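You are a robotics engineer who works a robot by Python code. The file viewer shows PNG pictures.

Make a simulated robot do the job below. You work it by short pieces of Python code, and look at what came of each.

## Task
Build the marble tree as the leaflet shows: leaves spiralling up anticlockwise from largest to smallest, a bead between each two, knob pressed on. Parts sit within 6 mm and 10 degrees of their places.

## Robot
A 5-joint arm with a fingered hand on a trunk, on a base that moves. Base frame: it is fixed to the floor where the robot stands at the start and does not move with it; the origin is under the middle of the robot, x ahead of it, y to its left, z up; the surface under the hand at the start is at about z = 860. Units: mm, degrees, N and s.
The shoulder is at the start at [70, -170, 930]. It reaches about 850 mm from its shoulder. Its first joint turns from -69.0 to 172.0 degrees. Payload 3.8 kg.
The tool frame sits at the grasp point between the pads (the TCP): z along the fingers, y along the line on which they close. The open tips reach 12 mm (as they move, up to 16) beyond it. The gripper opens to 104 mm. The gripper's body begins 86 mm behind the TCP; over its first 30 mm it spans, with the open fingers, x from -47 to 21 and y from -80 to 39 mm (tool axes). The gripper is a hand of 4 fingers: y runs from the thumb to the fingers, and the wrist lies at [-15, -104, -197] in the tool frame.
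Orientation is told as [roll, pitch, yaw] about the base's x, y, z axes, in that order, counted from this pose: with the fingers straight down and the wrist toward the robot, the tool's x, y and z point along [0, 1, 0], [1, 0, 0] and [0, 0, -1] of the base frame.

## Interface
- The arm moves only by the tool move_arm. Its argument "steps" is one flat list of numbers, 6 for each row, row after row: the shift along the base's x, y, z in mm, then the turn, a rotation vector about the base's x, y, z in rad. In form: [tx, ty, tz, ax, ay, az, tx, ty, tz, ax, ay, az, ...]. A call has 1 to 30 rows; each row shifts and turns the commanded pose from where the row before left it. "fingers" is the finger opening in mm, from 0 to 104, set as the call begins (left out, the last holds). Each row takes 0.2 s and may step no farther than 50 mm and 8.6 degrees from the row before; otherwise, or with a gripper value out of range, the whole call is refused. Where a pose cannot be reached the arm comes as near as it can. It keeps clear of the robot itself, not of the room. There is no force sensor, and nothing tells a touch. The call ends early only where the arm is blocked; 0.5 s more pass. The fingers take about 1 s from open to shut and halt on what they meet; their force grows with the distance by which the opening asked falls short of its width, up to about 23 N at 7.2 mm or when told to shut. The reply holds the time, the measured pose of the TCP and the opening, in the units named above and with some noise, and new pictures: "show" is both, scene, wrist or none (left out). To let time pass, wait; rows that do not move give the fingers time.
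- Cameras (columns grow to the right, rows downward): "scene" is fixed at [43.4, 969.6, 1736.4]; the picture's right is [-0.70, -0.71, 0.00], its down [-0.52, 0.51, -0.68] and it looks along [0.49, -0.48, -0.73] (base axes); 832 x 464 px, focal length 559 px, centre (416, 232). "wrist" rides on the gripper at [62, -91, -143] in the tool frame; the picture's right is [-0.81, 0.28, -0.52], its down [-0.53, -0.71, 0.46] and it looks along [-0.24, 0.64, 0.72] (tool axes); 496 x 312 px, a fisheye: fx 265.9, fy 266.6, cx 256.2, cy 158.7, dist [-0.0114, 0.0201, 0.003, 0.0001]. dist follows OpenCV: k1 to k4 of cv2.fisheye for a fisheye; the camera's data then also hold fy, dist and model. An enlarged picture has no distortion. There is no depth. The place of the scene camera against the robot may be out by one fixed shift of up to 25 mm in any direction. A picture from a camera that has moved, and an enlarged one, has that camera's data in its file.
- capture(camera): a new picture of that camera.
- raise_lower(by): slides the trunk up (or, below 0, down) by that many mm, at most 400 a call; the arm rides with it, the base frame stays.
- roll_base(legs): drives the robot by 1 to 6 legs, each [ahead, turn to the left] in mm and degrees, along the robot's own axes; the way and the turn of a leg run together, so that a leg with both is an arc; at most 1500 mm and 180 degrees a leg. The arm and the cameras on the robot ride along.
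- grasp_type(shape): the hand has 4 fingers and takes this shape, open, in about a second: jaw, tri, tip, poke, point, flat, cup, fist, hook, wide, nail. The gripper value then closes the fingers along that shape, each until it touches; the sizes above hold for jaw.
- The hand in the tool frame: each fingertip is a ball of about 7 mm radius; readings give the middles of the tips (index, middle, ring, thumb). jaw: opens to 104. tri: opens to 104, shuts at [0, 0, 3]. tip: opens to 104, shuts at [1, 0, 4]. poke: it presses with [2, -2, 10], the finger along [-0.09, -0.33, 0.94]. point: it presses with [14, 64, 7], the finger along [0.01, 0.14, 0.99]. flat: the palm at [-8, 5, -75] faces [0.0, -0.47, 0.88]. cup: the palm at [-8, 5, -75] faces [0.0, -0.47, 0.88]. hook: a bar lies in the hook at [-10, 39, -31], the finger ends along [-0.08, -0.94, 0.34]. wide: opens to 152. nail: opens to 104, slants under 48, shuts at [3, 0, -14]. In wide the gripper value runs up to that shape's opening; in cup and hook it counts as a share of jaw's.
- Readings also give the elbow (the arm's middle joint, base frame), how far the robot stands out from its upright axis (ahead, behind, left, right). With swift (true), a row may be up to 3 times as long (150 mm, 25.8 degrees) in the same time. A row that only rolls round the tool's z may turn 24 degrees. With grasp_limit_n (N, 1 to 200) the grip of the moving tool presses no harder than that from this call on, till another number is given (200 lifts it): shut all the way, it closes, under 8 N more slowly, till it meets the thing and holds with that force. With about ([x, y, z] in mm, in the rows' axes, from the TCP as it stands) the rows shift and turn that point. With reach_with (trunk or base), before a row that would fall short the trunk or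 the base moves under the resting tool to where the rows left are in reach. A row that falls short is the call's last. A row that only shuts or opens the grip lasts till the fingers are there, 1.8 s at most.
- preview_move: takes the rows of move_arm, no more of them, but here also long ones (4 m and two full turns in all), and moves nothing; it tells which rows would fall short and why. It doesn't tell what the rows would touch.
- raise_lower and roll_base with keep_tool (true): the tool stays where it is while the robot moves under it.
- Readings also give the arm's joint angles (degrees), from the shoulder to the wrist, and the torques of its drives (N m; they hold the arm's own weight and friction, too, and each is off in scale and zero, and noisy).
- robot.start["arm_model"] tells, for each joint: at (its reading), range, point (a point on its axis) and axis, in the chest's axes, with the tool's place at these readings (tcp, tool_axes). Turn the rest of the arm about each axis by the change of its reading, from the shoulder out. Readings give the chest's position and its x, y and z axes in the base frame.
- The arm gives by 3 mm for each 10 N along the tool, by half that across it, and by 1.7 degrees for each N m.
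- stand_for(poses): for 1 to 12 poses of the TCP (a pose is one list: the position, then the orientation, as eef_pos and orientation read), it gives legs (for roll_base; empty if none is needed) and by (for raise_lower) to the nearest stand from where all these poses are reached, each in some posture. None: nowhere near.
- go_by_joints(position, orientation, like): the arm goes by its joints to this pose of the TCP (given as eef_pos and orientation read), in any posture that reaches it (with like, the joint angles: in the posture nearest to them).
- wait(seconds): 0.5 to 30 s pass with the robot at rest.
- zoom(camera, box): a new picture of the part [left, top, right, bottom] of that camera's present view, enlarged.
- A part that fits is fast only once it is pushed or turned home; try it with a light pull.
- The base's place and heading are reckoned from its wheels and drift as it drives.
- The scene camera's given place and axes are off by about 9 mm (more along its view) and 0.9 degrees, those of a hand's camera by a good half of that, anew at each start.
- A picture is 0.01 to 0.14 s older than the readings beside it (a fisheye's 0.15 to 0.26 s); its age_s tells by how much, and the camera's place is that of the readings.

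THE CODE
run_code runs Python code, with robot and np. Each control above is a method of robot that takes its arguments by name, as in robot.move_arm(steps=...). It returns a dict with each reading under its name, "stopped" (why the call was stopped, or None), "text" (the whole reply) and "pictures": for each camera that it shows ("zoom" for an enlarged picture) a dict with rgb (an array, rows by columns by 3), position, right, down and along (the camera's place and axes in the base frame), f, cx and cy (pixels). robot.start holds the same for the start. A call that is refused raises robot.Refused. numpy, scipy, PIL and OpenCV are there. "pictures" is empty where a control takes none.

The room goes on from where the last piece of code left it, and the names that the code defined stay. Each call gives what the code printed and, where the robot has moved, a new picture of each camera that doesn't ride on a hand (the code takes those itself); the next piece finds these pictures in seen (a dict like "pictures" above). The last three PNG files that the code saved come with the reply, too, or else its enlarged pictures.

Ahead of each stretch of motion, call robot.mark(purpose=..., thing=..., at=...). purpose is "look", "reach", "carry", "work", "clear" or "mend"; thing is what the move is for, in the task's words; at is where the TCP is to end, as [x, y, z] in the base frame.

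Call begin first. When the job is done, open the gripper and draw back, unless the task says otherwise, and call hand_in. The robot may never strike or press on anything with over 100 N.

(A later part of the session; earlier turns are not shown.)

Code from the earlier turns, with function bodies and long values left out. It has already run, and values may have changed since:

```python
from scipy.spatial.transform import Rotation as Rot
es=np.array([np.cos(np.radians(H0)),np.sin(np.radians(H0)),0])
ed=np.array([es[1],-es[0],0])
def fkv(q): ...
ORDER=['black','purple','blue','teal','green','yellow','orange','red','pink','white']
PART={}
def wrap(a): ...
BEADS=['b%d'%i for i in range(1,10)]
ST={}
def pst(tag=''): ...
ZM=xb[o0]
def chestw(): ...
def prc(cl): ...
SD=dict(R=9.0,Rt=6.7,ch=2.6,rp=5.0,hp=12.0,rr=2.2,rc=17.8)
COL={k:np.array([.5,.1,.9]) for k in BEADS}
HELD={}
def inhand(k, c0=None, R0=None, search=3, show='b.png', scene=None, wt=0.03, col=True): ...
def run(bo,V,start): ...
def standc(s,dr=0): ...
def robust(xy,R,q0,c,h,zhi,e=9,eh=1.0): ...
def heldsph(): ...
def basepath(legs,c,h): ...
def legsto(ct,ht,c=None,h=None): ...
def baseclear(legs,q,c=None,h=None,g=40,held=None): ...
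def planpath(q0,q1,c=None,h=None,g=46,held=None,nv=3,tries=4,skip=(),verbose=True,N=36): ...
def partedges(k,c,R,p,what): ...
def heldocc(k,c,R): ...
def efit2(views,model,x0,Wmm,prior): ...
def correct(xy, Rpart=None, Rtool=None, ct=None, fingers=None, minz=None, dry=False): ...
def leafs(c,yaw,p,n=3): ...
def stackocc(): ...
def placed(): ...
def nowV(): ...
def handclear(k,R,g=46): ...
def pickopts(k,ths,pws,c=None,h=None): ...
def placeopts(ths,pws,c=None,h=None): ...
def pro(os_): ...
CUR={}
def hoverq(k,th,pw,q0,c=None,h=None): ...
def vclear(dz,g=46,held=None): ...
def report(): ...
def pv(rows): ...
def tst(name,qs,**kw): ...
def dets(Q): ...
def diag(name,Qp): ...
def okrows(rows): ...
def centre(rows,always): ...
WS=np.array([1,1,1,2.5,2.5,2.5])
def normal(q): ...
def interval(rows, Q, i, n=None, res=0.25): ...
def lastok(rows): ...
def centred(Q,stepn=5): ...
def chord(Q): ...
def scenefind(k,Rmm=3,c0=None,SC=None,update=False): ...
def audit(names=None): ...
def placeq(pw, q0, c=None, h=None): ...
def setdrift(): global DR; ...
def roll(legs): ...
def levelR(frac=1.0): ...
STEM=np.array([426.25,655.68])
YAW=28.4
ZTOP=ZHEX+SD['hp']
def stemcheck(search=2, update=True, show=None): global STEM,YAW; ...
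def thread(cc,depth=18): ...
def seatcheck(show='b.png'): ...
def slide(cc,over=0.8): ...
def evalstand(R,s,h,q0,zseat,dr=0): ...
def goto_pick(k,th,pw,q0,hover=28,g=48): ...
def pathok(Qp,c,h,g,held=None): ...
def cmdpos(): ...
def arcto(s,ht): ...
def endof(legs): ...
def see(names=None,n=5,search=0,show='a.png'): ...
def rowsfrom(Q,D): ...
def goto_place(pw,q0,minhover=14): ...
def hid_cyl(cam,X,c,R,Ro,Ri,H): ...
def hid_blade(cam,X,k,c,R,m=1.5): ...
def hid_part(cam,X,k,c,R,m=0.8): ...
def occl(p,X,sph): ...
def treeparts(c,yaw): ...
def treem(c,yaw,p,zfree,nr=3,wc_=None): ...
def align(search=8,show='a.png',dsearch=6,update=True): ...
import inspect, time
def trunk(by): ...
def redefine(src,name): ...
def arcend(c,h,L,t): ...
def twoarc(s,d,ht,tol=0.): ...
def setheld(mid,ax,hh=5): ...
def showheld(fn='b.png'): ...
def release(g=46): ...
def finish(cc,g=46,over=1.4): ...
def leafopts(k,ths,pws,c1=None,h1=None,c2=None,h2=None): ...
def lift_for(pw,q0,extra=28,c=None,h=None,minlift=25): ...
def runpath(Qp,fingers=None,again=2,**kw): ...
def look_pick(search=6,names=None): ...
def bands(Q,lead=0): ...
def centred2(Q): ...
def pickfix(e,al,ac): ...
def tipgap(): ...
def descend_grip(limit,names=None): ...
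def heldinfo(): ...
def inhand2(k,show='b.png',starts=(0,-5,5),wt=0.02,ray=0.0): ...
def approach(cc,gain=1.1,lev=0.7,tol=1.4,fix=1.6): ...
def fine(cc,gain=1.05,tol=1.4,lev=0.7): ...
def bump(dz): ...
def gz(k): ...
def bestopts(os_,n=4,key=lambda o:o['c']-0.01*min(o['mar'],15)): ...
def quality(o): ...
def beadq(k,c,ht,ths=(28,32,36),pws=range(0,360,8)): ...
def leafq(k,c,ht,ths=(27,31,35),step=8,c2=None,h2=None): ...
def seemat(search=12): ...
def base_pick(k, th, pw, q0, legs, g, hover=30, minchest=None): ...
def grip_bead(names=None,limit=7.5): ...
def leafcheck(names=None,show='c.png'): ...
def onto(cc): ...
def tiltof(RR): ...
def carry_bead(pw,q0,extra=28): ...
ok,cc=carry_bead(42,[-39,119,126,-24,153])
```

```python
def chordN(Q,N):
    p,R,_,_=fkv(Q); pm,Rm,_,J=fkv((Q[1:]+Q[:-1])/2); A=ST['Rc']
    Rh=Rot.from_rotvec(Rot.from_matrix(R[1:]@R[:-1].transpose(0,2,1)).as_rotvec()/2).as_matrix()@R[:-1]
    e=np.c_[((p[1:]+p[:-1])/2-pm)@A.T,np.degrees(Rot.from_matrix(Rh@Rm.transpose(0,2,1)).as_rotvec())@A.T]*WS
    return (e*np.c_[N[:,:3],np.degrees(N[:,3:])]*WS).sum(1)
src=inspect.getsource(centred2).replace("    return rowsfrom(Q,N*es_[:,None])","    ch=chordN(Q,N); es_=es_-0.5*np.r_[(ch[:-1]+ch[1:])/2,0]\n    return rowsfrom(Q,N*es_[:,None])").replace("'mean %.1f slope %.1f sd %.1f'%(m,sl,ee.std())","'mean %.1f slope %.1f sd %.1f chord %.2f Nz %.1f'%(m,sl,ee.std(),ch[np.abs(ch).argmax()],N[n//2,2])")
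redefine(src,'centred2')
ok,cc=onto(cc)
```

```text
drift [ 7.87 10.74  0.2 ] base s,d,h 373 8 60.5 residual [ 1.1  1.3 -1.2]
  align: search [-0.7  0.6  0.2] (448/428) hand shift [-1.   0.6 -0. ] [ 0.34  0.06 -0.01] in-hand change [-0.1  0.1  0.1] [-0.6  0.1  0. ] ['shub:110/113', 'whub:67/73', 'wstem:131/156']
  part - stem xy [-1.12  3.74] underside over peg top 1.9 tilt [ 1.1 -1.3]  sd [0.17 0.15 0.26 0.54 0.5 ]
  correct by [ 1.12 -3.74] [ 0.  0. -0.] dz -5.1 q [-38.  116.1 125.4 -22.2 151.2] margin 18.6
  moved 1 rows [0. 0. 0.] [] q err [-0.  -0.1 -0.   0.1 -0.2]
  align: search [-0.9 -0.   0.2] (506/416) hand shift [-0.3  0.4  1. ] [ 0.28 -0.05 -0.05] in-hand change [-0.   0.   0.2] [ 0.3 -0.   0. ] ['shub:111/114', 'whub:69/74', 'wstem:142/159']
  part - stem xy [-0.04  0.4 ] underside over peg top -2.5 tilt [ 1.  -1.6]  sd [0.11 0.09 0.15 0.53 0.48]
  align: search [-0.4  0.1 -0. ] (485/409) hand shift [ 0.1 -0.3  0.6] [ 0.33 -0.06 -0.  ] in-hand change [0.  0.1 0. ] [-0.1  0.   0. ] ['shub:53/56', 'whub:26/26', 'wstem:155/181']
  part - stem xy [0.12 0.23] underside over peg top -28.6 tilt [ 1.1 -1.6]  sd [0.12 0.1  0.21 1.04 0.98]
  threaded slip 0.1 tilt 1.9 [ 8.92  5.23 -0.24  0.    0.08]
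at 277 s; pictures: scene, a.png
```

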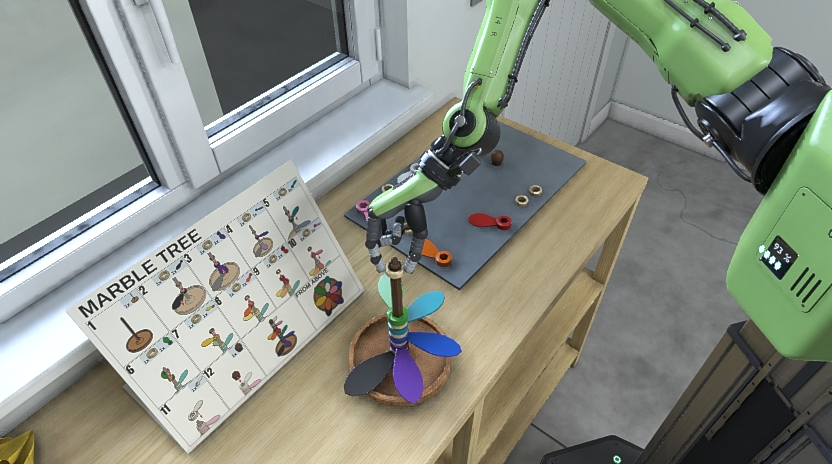

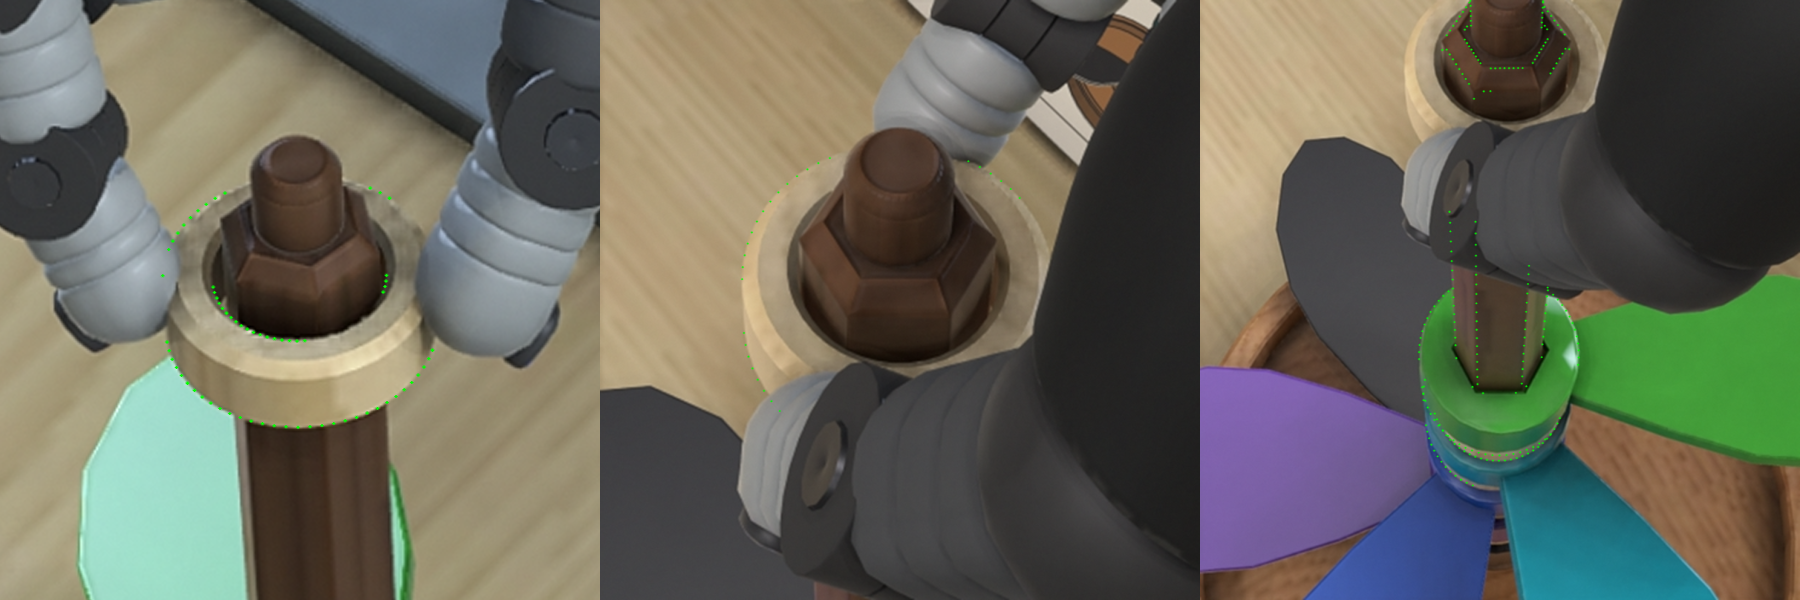

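```python
ok=finish(cc,46,over=1.2)
audit()
c,h=chestw(); print(c@es,c@ed,h)
for h1,h2 in ((h,76),(h,79),(55,77),(50,77)):
    print('==',round(h1),h2); 
    turn=YAW+60*6-PART['yellow']['beta']; res=[]
    for a in pickopts('yellow',[28,32,36,40],range(236,292,5),c,h1):
        if a['z']<1150: continue
        for b in placeopts([a['th']],[(a['pw']+turn)%360],c,h2):
            if b['z']>1150: res.append((max(quality(a),quality(b)),a,b))
    for v,a,b in sorted(res,key=lambda t:t[0])[:3]: print('%.2f'%v,'al %.0f'%wrap(PART['yellow']['beta']-a['pw'])); pro([a,b])
```

```text
{'table': (146, 1.0), 'wall': (174, 1.0), 'parts': (241, 1.0), 'stem': (4, 0.0), 'tree': (0, 1.0)}
  slid [ 424.2  641.8 1024.6] [6.62 5.39 0.36 0.38 0.06] 19.0
  gap over seat 0.37 [-0.19 -0.22] ['s:32/41']
  gap over seat 0.08 [0.42 0.47] ['s:71/79']
  stem moved by [ 0.06 -0.17  0.05] ['s:118/131']
  stack top 1025.0
  audit: yellow 0.1 (52%), orange 0.1 (57%), red 0.4 (74%), pink 0.1 (95%), white 0.5 (84%), b2 0.1 (83%), b3 0.1 (88%), b7 0.3 (82%), b8 0.1 (49%)
373.8678582795509 7.401095336239522 60.52425062228977
== 61 76
1.15 al -87
  th 40 psi 251 [ 19.  56.  17. -59. 153.] z 1325 c 1.06 mar 15 hc 39
  th 40 psi 115.7102561549126 [-46. 113.  78.  70. 109.] z 1409 c 1.15 mar 20 
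1.16 al -82
  th 40 psi 246 [ 22.  57.  18. -65. 153.] z 1302 c 1.16 mar 16 hc 38
  th 40 psi 110.7102561549126 [-46. 110.  80.  65. 110.] z 1428 c 1.04 mar 20 
1.32 al -92
  th 40 psi 256 [ 16.  55.  16. -53. 152.] z 1343 c 0.98 mar 14 hc 41
  th 40 psi 120.7102561549126 [-45. 116.  76.  75. 107.] z 1388 c 1.32 mar 21 
== 61 79
0.98 al -92
  th 40 psi 256 [ 16.  55.  16. -53. 152.] z 1343 c 0.98 mar 14 hc 41
  th 40 psi 120.7102561549126 [-50. 112.  75.  73. 103.] z 1431 c 0.98 mar 16 
1.05 al -97
  th 40 psi 261 [ 14.  54.  16. -47. 151.] z 1358 c 0.93 mar 14 hc 43
  th 40 psi 125.7102561549126 [-50. 114.  73.  77. 102.] z 1416 c 1.05 mar 16 
1.06 al -87
  th 40 psi 251 [ 19.  56.  17. -59. 153.] z 1325 c 1.06 mar 15 hc 39
  th 40 psi 115.7102561549126 [-50. 109.  76.  68. 105.] z 1446 c 0.91 mar 16 
== 55 77
1.01 al -92
  th 36 psi 256 [ 20.  54.  27. -63. 144.] z 1323 c 0.99 mar 25 hc 42
  th 36 psi 120.7102561549126 [-49. 114.  78.  68. 102.] z 1434 c 1.01 mar 17 
1.02 al -102
  th 32 psi 266 [ 23.  53.  17. -50. 134.] z 1355 c 1.02 mar 15 hc 49
  th 32 psi 130.7102561549126 [-52. 119.  77.  70.  93.] z 1437 c 1.00 mar 14 
1.05 al -87
  th 40 psi 251 [ 17.  55.  34. -71. 151.] z 1298 c 1.02 mar 21 hc 39
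  th 40 psi 115.7102561549126 [-47. 112.  77.  69. 107.] z 1422 c 1.05 mar 19 
== 50 77
0.99 al -107
  th 28 psi 271 [ 25.  51.  25. -54. 124.] z 1346 c 0.99 mar 23 hc 52
  th 28 psi 135.7102561549126 [-54. 120.  78.  68.  86.] z 1454 c 0.93 mar 12 
1.00 al -102
  th 32 psi 266 [ 20.  52.  33. -61. 133.] z 1330 c 0.99 mar 31 hc 49
  th 32 psi 130.7102561549126 [-52. 119.  77.  70.  93.] z 1437 c 1.00 mar 14 
1.04 al -102
  th 28 psi 266 [ 26.  52.  28. -61. 127.] z 1326 c 1.04 mar 26 hc 50
  th 28 psi 130.7102561549126 [-54. 118.  79.  64.  89.] z 1462 c 0.89 mar 12
at 281 s; pictures: scene, b.png
```

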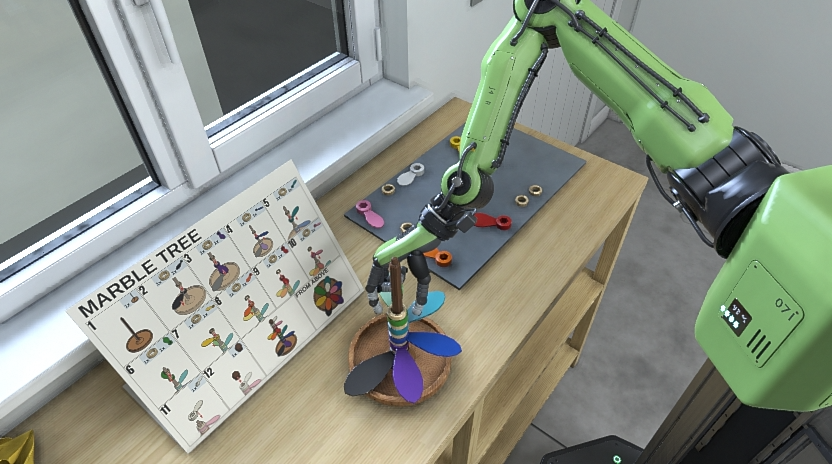

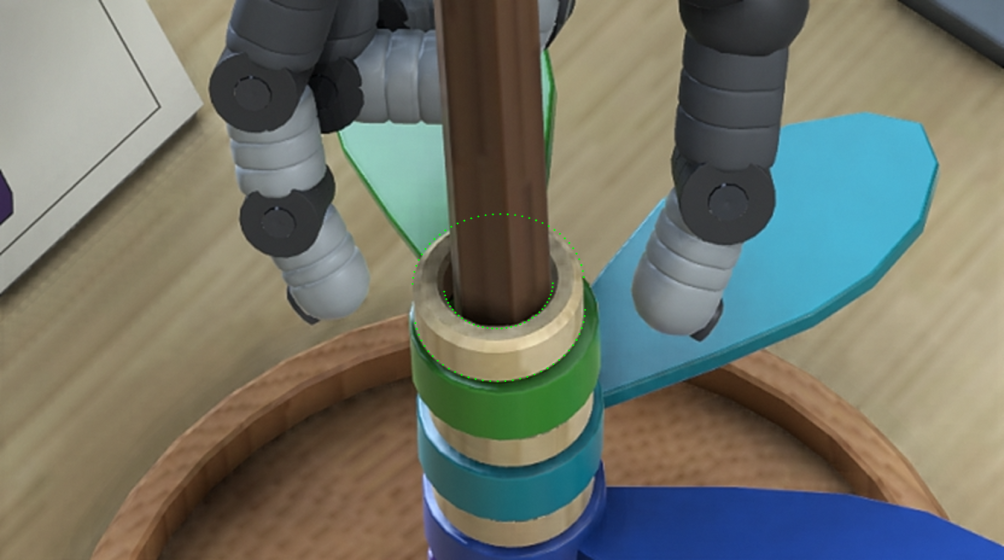

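```python
def gz(k): return ZM+((11.0+max(CUR.get('th',30)-30,0)*0.06) if k in ORDER else 9.4 if k in BEADS else 24)
CUR['th']=40
ok=goto_pick('yellow',40,256,[16,55,16,-53,152],hover=32,g=48)
if ok: pst(); e,al,ac=look_pick()
```

```text
hover q [ 16.4  54.8  16.1 -52.8 151.9] trunk by 90
{'table': (144, 0.0), 'wall': (173, 0.0), 'parts': (239, 0.0), 'stem': (10, 0.0), 'tree': (6, 0.0)}
  path 22 rows, 701 mm (straight 668), worst penalty 0.3 {'table': (36, 1.0), 'wall': (60, 0.92), 'parts': (25, 1.0), 'stem': (10, 0.0), 'tree': (25, 0.17)}
  moved 25 rows [-0.2  1.1  0.4] ['mean 0.7 slope 0.5 sd 0.5 chord 0.35 Nz -0.2'] q err [-0.  -0.1  0.  -0.1 -0.1]
 t 287.6 tcp [767.6 104.9 913.6] psi -104.0 th 39.7 lev 0.0 q [ 16.4  54.7  16.1 -52.9 151.8] chest [ -50.4  360.1 1376.6] h 60.32 g 47.9 | fk err [ 0.6 -0.8  0.1] [0.1 0.1 0.2] stopped None
  see shift [ 0.06 -1.76 -0.83] [ 0.   -0.03 -0.18] ['yellow:38/38'] sd [0.34 0.98 1.55] spread 0.0
  drift [ 7.87 10.72  0.18] base s,d,h 373 8 60.5 residual [ 0.  -1.4 -0.8]
  target vs map [ 0.  -0.1  0. ] on mat [ 0.1 -0.1] yaw -0.0 {'n': 38, 'inl': 1.0, 'med': 0.025}
  pinch - part [-0.08 -2.04 30.23] along closing line 2.0 across 0.4 level -0.0
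at 288 s; pictures: scene, a.png, b.png
```

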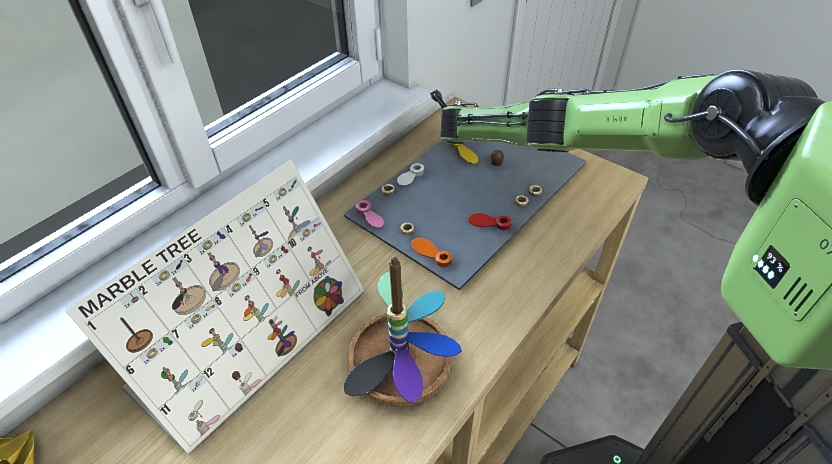

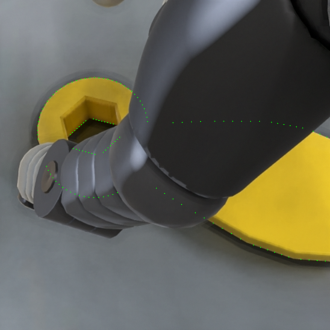

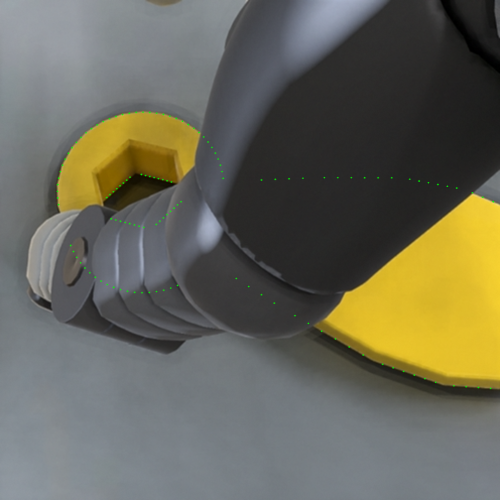

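```python
ok=descend_grip(16); print(ok); pst()
```

```text
pinch - part [-0.08 -2.04 30.23] along closing line 2.0 across 0.4 level -0.0
  see shift [-0.04 -0.47 -0.76] [-0.09 -0.05 -0.15] ['yellow:73/73'] sd [0.19 0.51 0.73] spread 0.0
  pinch - part [-0.12 -2.52 -1.46] along closing line 2.5 across 0.5 level 0.2
  width 32.2 tips gap 29.0 [[1.6, 21.2, 3.1], [0.5, -21.8, 3.4]]
  in hand yellow middle [-2.24  0.42  5.47] axis [ 0.627  0.006 -0.779] change [-0.01 -0.37 -0.51  0.95  0.54 -2.33] world c [776.5 115.6 868.4] tilt [-1.1  0.1] yaw 161.3 {'n': 83, 'inl': 0.95, 'med': 0.043}
  tip heights over the underside (index, thumb) [11.4 10.2] across [1.5 0.8]
True
 t 289.9 tcp [766.7 105.8 881. ] psi -104.0 th 39.7 lev 0.1 q [ 16.3  54.7  16.3 -53.  151.8] chest [ -50.5  361.4 1345.5] h 60.32 g 32.2 | fk err [-0.4 -1.6 -1.4] [0.  0.1 0.1] stopped None
at 290 s; pictures: scene, b.png
```

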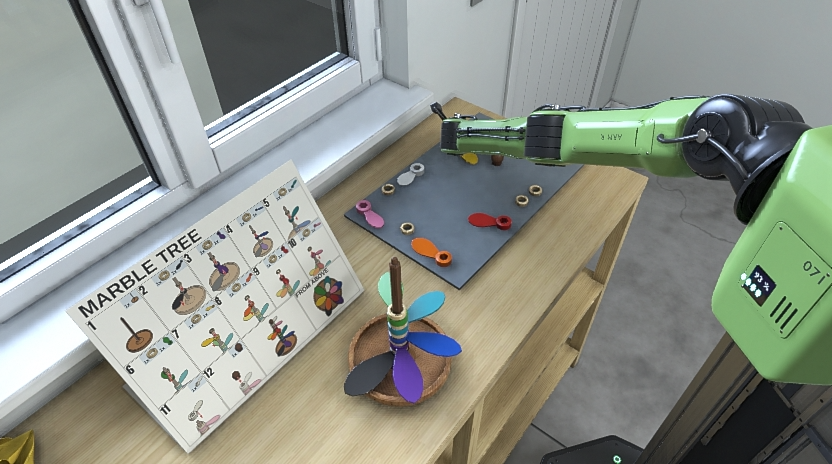

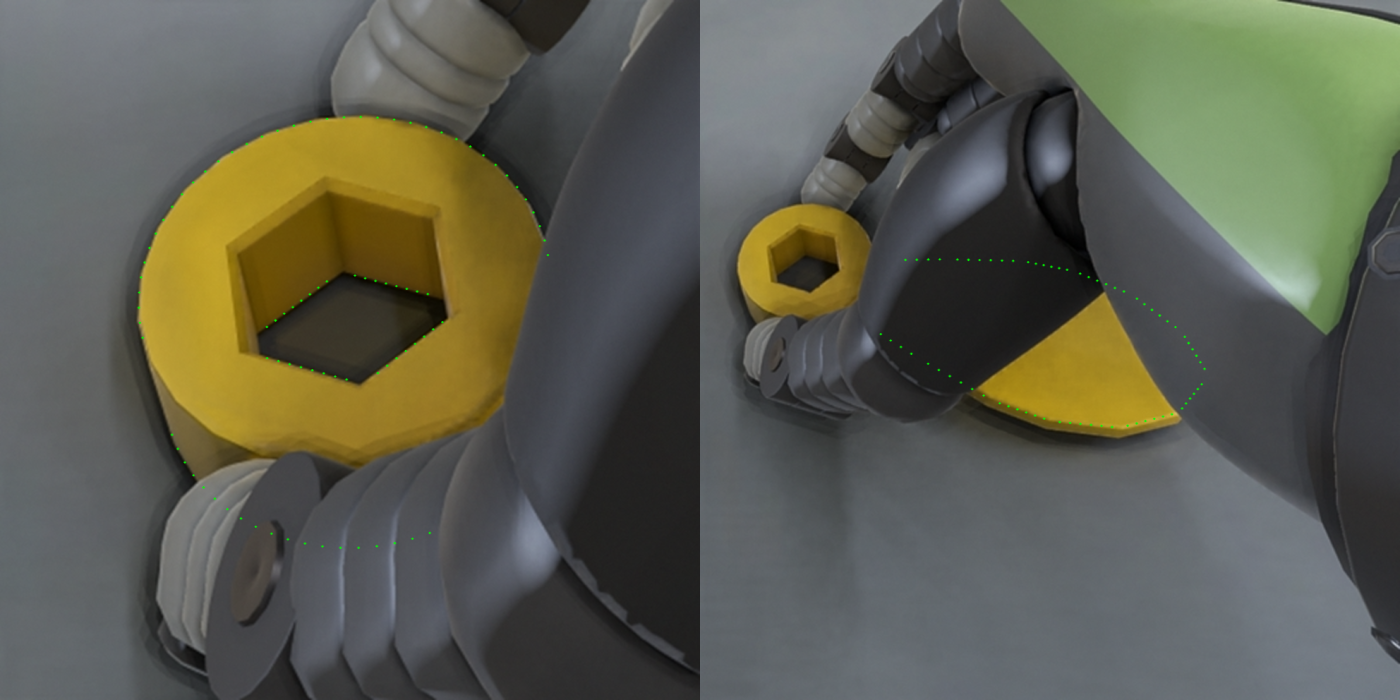

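```python
HT=78.5; c,h=chestw()
q2=lift_for(None,[-50,112,75,73,103],extra=36,c=c,h=HT)
inhand('yellow',search=2,wt=0.05,wz=0.2); heldinfo()
c,h=chestw(); q2,zc,Rt=placeq(None,q2,c,HT); print(q2,c[2]-zc,robust((np.r_[STEM,ZTOP]-Rt@HELD['c'])[:2],Rt,q2,c,HT,ZTOP+20,e=4,eh=1.0))
prc(baseclear([[0,HT-h]],ST['q'],g=32,held=heldsph()))
prc(baseclear([[0,HT-h]],q2,g=32,held=heldsph()))
Qp=planpath(ST['q'],q2,g=32,held=heldsph()); Qp2=planpath(ST['q'],q2,c,HT,g=32,held=heldsph())
```

```text
place q [-50.2 113.2  75.   73.2 101.4] chest 1421 now 1346
  lifted 112, tips gap 28.5
  in hand yellow middle [-2.62  0.48  5.29] axis [ 0.615  0.018 -0.789] change [ 0.02 -0.18 -0.1   0.5  -1.02 -1.21] world c [776.3 115.7 980. ] tilt [-2.1 -0.4] yaw 160.1 {'n': 72, 'inl': 0.97, 'med': 0.046}
  tip heights over the underside (index, thumb) [11.3 10. ] across [0.1 1.3]
[-49.99289096 113.5040064   75.05990851  73.4575347  100.12259531] 36.41402566969032 (np.float64(13.8), (1406, 1444))
{'table': (91, 0.0), 'wall': (-7, 1.0), 'parts': (69, 0.0), 'stem': (181, 1.0), 'tree': (185, 1.0), 'base': (65, 0.0)}
{'table': (298, 0.0), 'wall': (167, 0.17), 'parts': (290, 0.0), 'stem': (25, 1.0), 'tree': (147, 1.0), 'base': (65, 0.0)}
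  path 30 rows, 590 mm (straight 514), worst penalty 0.3 {'table': (84, 0.26), 'wall': (59, 0.07), 'parts': (57, 0.23), 'stem': (137, 1.0), 'tree': (166, 0.89)}
  path 32 rows, 619 mm (straight 514), worst penalty 0.5 {'table': (71, 0.36), 'wall': (-8, 0.01), 'parts': (64, 0.36), 'stem': (25, 1.0), 'tree': (59, 0.62)}
at 292 s; pictures: scene, b.png
```

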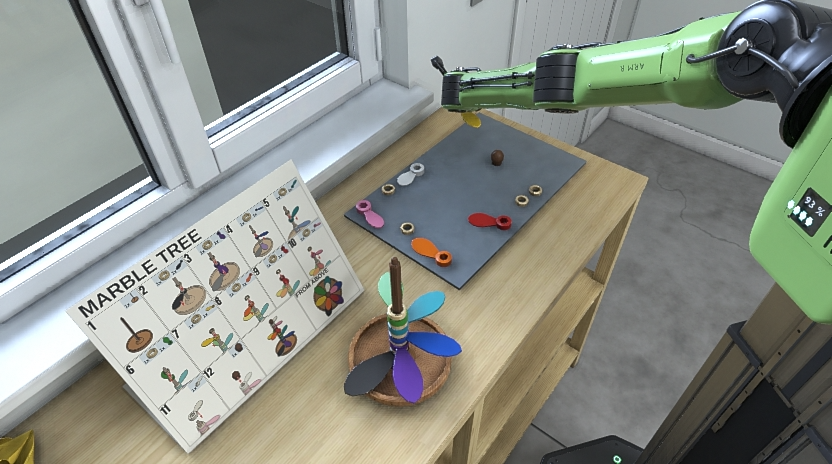

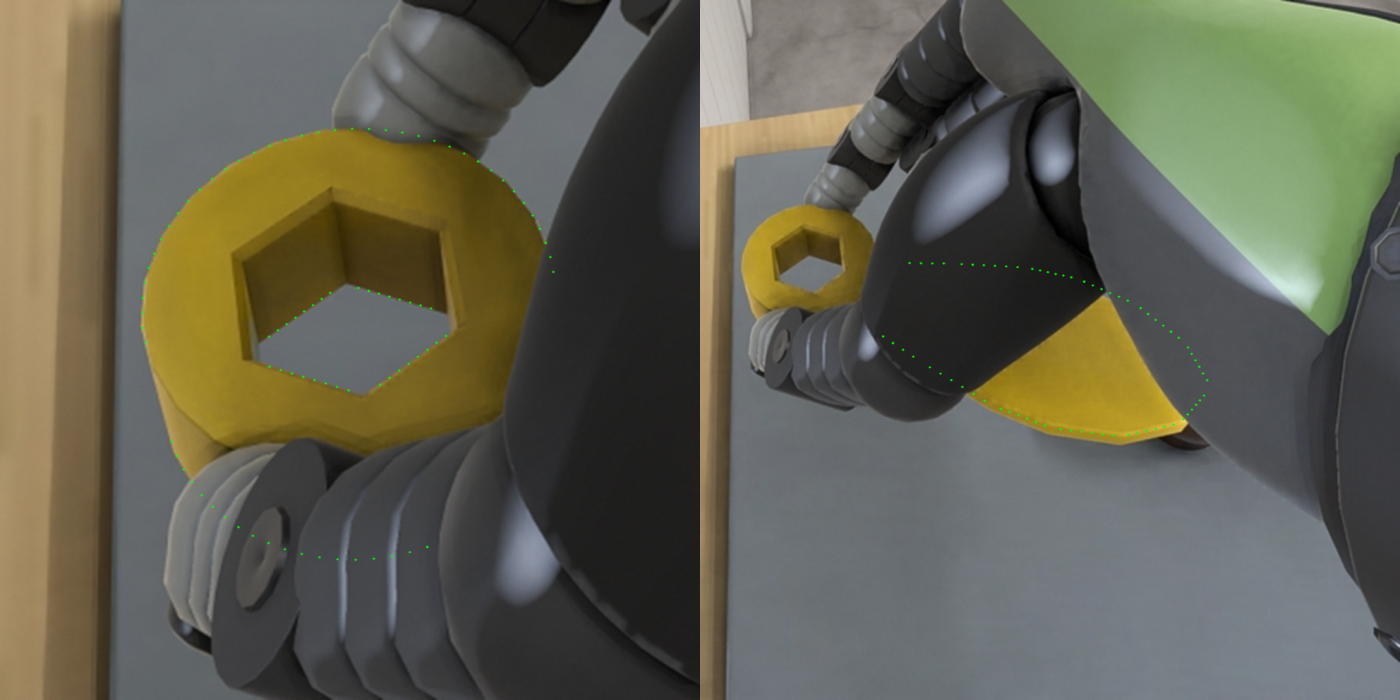

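```python
def swing_turn(k,q2,HT,Qp=None):
    c,h=chestw(); q2,zc,Rt=placeq(None if k in ORDER else CUR['ppw'],q2,c,HT); Qp=planpath(ST['q'],q2,g=32,held=heldsph()) if Qp is None else Qp
    if not (c[2]-zc>26 and pathok(Qp,c,h,32,heldsph()) and runpath(Qp)): return None
    pst(); inhand(k,search=2,wt=0.05,wz=0.3,show=None); heldinfo()
    cl=baseclear([[0,HT-chestw()[1]]],ST['q'],g=32,held=heldsph()); prc(cl)
    if cl['stem'].min()<14 or cl['wall'].min()<20: return None
    roll([[0,HT-chestw()[1]]]); pst(); return align(search=16)[0]
cc=swing_turn('yellow',q2,HT,Qp)
```

```text
STOPPED None ["row 27 (row 27: the arm can't take that pose from this posture; short by 11.0 mm and 3.0 degrees)"] ['mean 0.2 slope 0.4 sd 0.6 chord 0.23 Nz -0.6']
  going on along the same path, deviation 0.6
  moved 4 rows [0. 0. 0.] [] q err [-0.1 -0.4 -0.7  0.9 -0.1]
 t 299.0 tcp [ 486.   481.7 1199.7] psi 106.0 th 38.3 lev 1.4 q [-50.1 113.1  74.4  74.4 100. ] chest [ -50.5  360.1 1455.3] h 60.32 g 29.4 | fk err [-1.5  0.3  1.7] [ 0.1 -0.  -0.1] stopped None
  in hand yellow middle [-2.55  0.43  4.8 ] axis [ 0.613 -0.014 -0.79 ] change [ 0.13 -0.11  0.43  1.71  0.62  2.17] world c [ 490.9  498.1 1185.1] tilt [ 0.7 -1.8] yaw 12.7 {'n': 82, 'inl': 0.99, 'med': 0.033}
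  tip heights over the underside (index, thumb) [ 9.8 10.8] across [1.8 1.3]
{'table': (298, 0.0), 'wall': (165, 0.17), 'parts': (290, 0.0), 'stem': (26, 1.0), 'tree': (148, 1.0), 'base': (65, 0.0)}
  rolled: asked s,d,h 373 8 78.5 odometry 372 8 78.5
 t 300.6 tcp [ 423.3  642.5 1199.2] psi 124.1 th 38.3 lev 1.1 q [-50.3 113.3  74.3  74.3 100.2] chest [ -50.2  358.9 1457.1] h 78.36 g 29.4 | fk err [-0.9  1.2  0. ] [0.2 0.  0.1] stopped None
  align: search [-6.  -0.9 -0.2] (505/461) hand shift [ 1.1 -0.5  5.6] [-0.19  0.18  0.14] in-hand change [ 0.8 -0.4  0.1] [-1.5  0.3 -2. ] ['shub:64/66', 'whub:64/65', 'wstem:107/147', 'sblade:11/12', 'wblade:19/19']
  part - stem xy [ 0.28 -0.82] underside over peg top 42.6 tilt [ 1.5 -0.1] yaw off 0.4 sd [0.23 0.2  0.31 0.4  0.31]
at 301 s; pictures: scene, a.png
```

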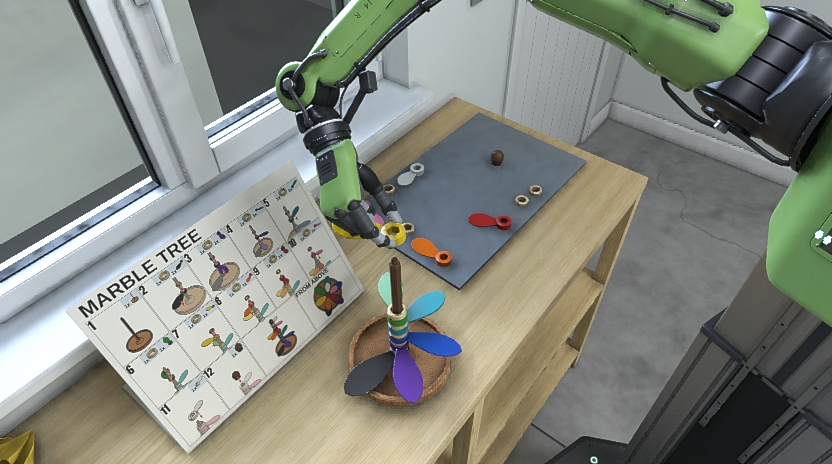

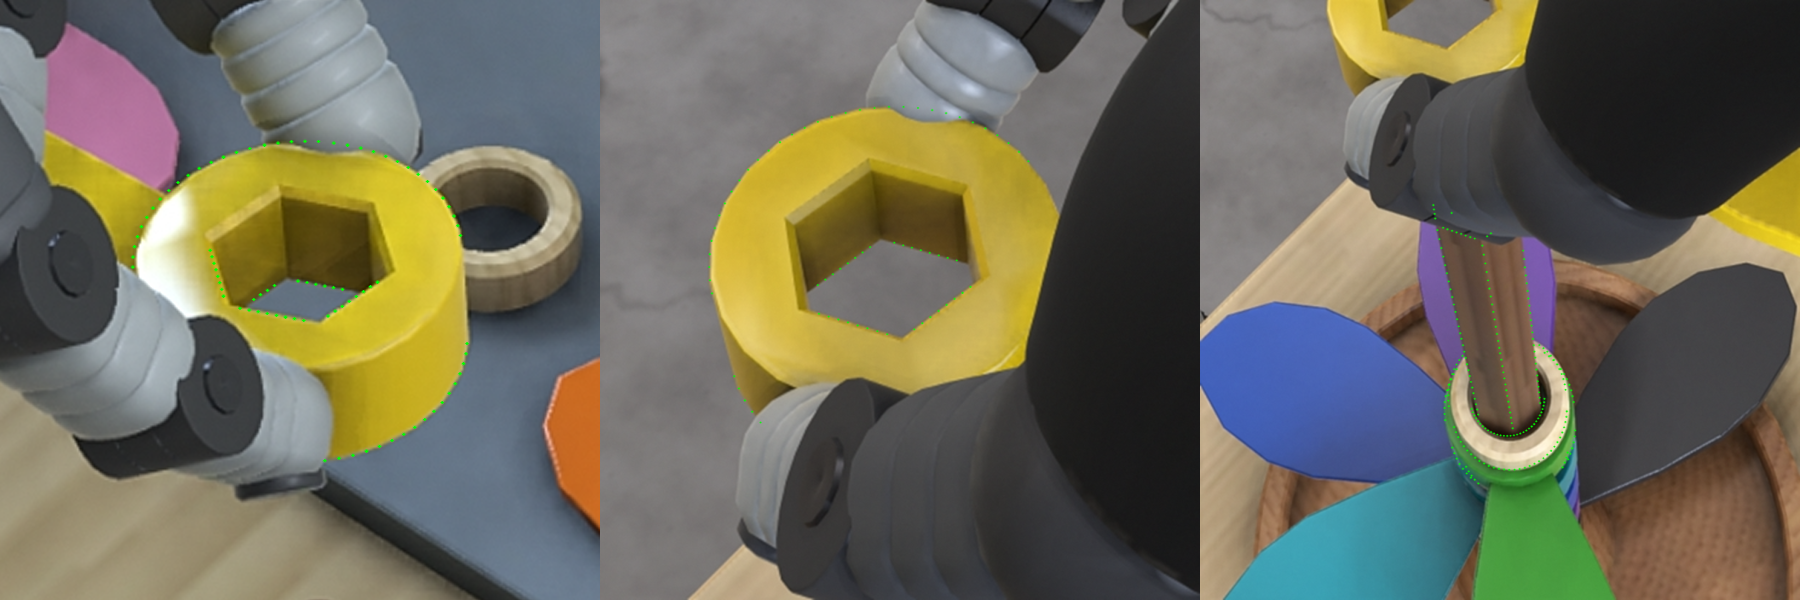

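```python
trunk(-(cc[2]-ZTOP-5)); cc,RR=align(search=3,dsearch=6); setdrift()
```

```text
align: search [-0.3  0.9  0.5] (485/471) hand shift [ 0.3 -0.6 -0.3] [ 0.01 -0.23  0.16] in-hand change [-0.1  0.2  0.3] [ 0.1 -0.3 -0.1] ['shub:72/76', 'whub:62/63', 'wstem:88/110', 'sblade:10/10', 'wblade:19/20']
  part - stem xy [ 0.55 -1.32] underside over peg top 4.4 tilt [ 1.2 -0.2] yaw off 0.3 sd [0.38 0.35 0.58 0.41 0.33]
  drift [ 8.15 10.51  0.26] base s,d,h 373 7 78.6 residual [-0.1 -0.1  3.2]
at 302 s; pictures: scene, a.png
```

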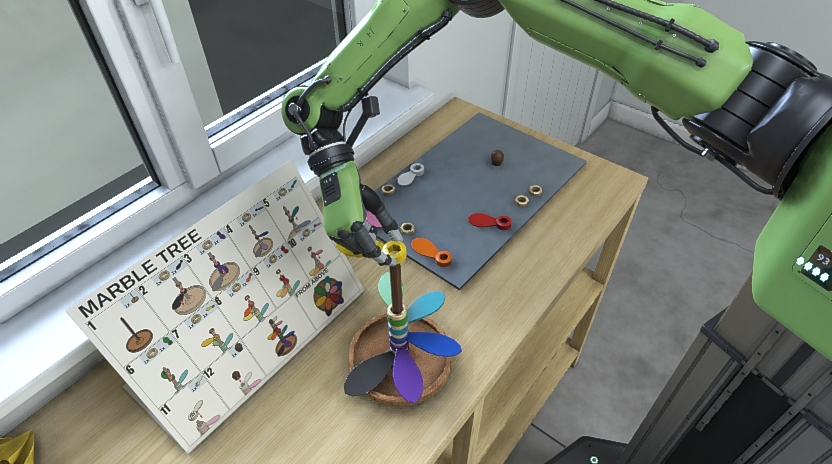

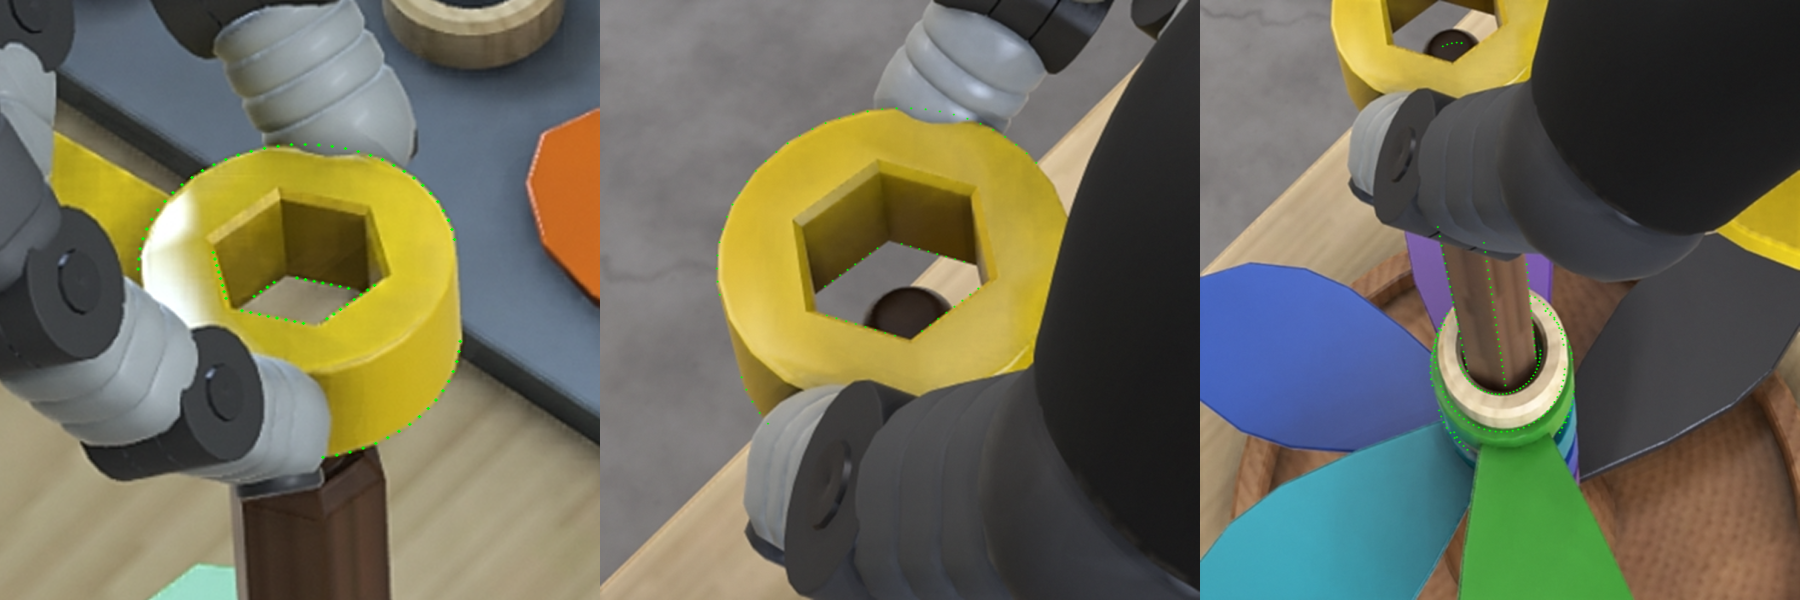

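```python
def pegm(c,p,n=64):
    D=SD; V=p['position']-c-[0,0,D['hp']]; V/=np.linalg.norm(V); an=np.linspace(0,2*np.pi,n,endpoint=False); U=np.c_[np.cos(an),np.sin(an),0*an]; T=np.c_[-np.sin(an),np.cos(an),0*an]
    vr=U@V; a=np.arctan2(-vr,V[2]); X=U*(D['rp']-D['rr']+D['rr']*np.cos(a))[:,None]+np.outer(D['hp']-D['rr']+D['rr']*np.sin(a),[0,0,1])
    return X+c,T,np.where(vr<0,1.6,0)
print(SD)
src=inspect.getsource(align)
src=src.replace("    vs=[v for v in vs if v is not None]; hs=","    if c[2]<ZTOP+9 and k!='knob': vp=dict(vs[1],tag='wpeg',cache={},col=-np.ones(3)/3**.5*PEGSIGN); vs.append(vp)\n    vs=[v for v in vs if v is not None]; hs=")
src=src.replace("        else: m=partedges(k,*pose(x),q,tag[1:])","        elif tag=='wpeg': m=pegm(sc_,q)\n        else: m=partedges(k,*pose(x),q,tag[1:])")
src=src.replace("        g=G[sc.argmax()];","""        if 'wpeg' in VV:
            v=VV['wpeg']; X,T,w=mod(x0,v); m=w>0; X,T=X[m],T[m]; uv,nn=pn(v,X,T); Jt=proj(v,X-dr)-uv; Ja=[proj(v,(X-tp)@rv(e)+tp)-uv for e in (ax,ay)]
            ts=np.unique(G[:,0]); vis={t:~occl(v,X-dr*t,ho) for t in ts}; sp={t:(np.minimum(gmag(v,(uv+t*Jt)[None],nn[None]),5)[0]*vis[t]).sum() for t in ts}
            sc=sc+4*np.array([sp[t] for t in G[:,0]]); tb=max(sp,key=sp.get); ds='peg at %.1f (%.0f of %d) '%(tb,sp[tb],5*vis[tb].sum())
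        g=G[sc.argmax()];""").replace("ds='search %s","ds+='search %s")
src=src.replace("ho if v['tag']=='wstem' else hp","ho if v['tag'] in ('wstem','wpeg') else hp")
src=src.replace("draw(v,[shown(v)],None","draw(v,[shown(v)]+([shown(VV['wpeg'])] if v['tag']=='whub' and 'wpeg' in VV else []),None")
redefine(src,'align')
print(COL['yellow'],COL.get('b3'))
for PEGSIGN in (1,-1):
    align(search=0,dsearch=7,update=False,show='a.png' if PEGSIGN==1 else 'b.png')
```

```text
{'R': 9.1, 'Rt': 6.3, 'ch': 2.0, 'rp': 4.95, 'hp': 11.2, 'rr': 3.0, 'rc': 17.95}
[ 0.15       -0.06555809  0.99784875] [0.5 0.1 0.9]
  align: peg at 2.3 (94 of 105) search [ 2.3 -0.7 -0.1] (885/529) hand shift [ 1.3 -0.9 -1.7] [0.19 0.16 0.04] in-hand change [ 0.1 -0.1  0.1] [-0.1  0.1 -0.1] ['shub:65/75', 'whub:62/64', 'wstem:91/120', 'sblade:10/13', 'wblade:19/19', 'wpeg:21/21']
  part - stem xy [ 1.77 -2.32] underside over peg top 2.7 tilt [ 1.3 -0.1] yaw off 0.3 sd [0.07 0.08 0.09 0.44 0.34]
  align: peg at 1.7 (12 of 95) search [ 1.7 -0.5 -0.1] (536/521) hand shift [ 0.9 -0.9 -1.4] [ 0.16 -0.01  0.13] in-hand change [ 0.  -0.1 -0.1] [-0.   0.1  0. ] ['shub:74/76', 'whub:63/63', 'wstem:75/108', 'sblade:10/13', 'wblade:19/20', 'wpeg:12/15']
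  part - stem xy [ 1.45 -2.21] underside over peg top 3.0 tilt [ 1.3 -0.2] yaw off 0.4 sd [0.08 0.09 0.11 0.4  0.32]
at 302 s; pictures: a.png, b.png
```

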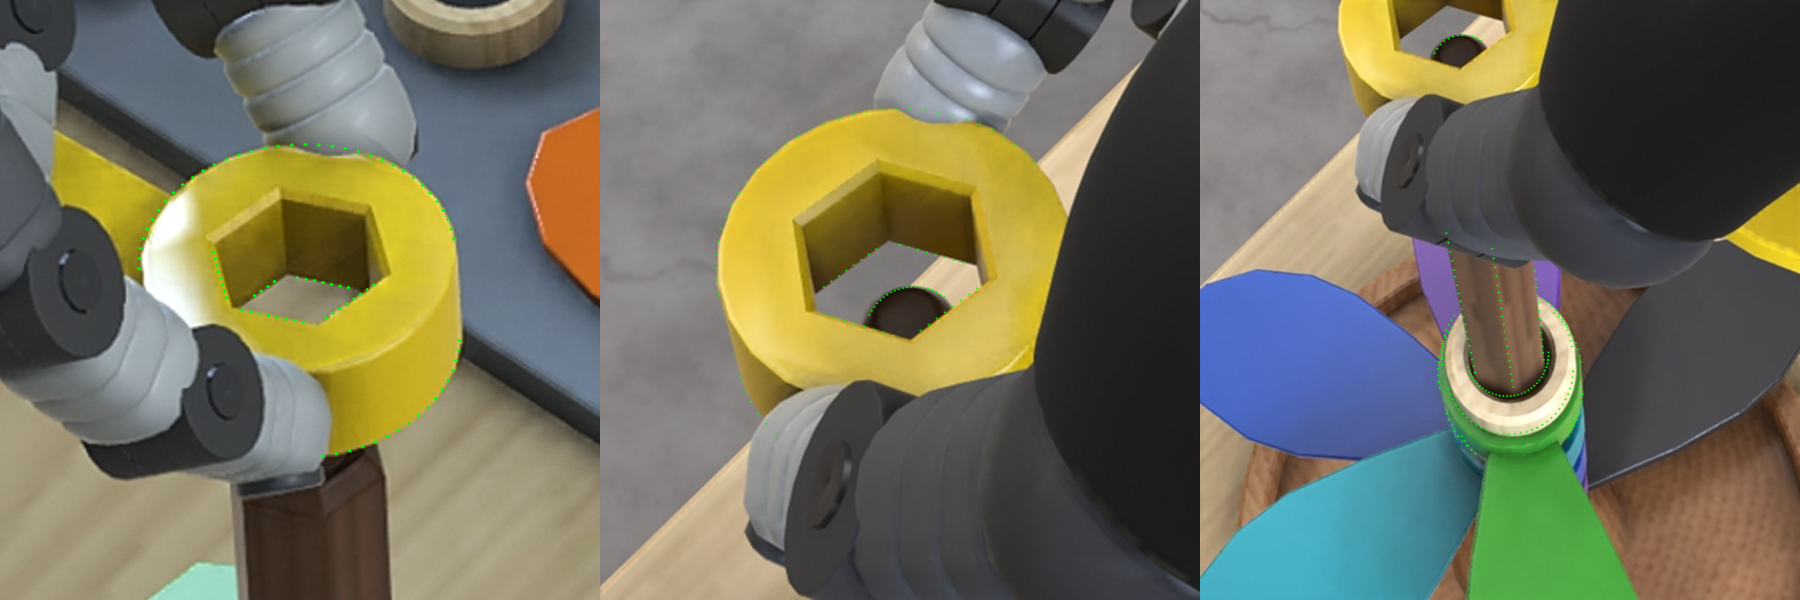

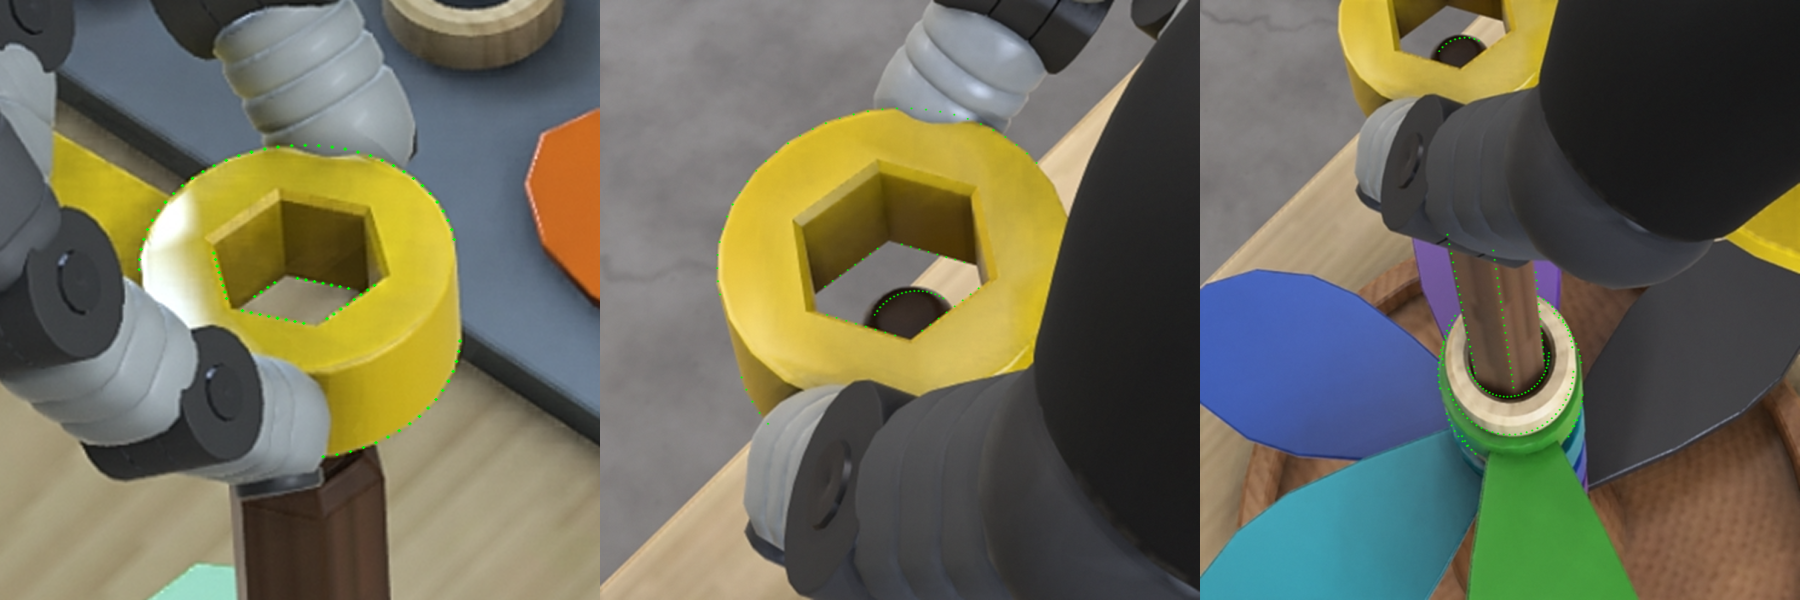

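```python
PEGSIGN=1
cc,RR=align(search=0,dsearch=5,show=None)
ok,cc=fine(cc,gain=1.0,tol=1.4)
if ok: ok,cc=thread(cc)
```

```text
align: peg at 2.2 (81 of 105) search [ 2.2 -0.6 -0.1] (825/527) hand shift [ 1.3 -0.9 -1.7] [0.19 0.16 0.03] in-hand change [ 0.1 -0.1  0.1] [-0.1  0.1 -0.1] ['shub:66/75', 'whub:62/63', 'wstem:91/119', 'sblade:10/13', 'wblade:19/19', 'wpeg:21/21']
  part - stem xy [ 1.76 -2.32] underside over peg top 2.7 tilt [ 1.3 -0.1] yaw off 0.2 sd [0.07 0.08 0.09 0.43 0.34]
  correct by [-1.76  2.33] [ 0. -0. -0.] dz 2.4 q [-50.  113.5  74.9  73.7 100.5] margin 16.0
  moved 1 rows [0. 0. 0.] [] q err [-0.1 -0.  -0.2 -0.  -0.1]
  align: peg at 1.2 (2 of 25) search [-2.7  0.9 -0.4] (531/521) hand shift [-2.5  1.6  0.4] [-0.03  0.06  0.14] in-hand change [-0.   0.  -0.3] [-0.1 -0.2  0. ] ['shub:72/76', 'whub:63/63', 'wstem:100/118', 'sblade:10/11', 'wblade:19/19', 'wpeg:0/0']
  part - stem xy [-0.27  0.48] underside over peg top 5.5 tilt [1.1 0. ] yaw off 0.3 sd [0.35 0.31 0.53 0.41 0.32]
  align: peg at -0.1 (50 of 160) search [-0.1 -0.7  0.4] (635/542) hand shift [ 0.4 -0.2 -0.8] [0.19 0.42 0.03] in-hand change [ 0.7 -0.5 -0.2] [-0.4 -0.4 -2. ] ['shub:35/36', 'whub:36/36', 'wstem:117/141', 'sblade:11/12', 'wblade:21/21', 'wpeg:32/32']
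  part - stem xy [-0.03 -0.29] underside over peg top -29.4 tilt [0.8 0.3] yaw off -1.7 sd [0.07 0.07 0.1  0.56 0.44]
  threaded slip 0.9 tilt 0.8 [ 9.04  5.63 -1.63  0.72  0.12]
at 305 s; pictures: scene, a.png
```

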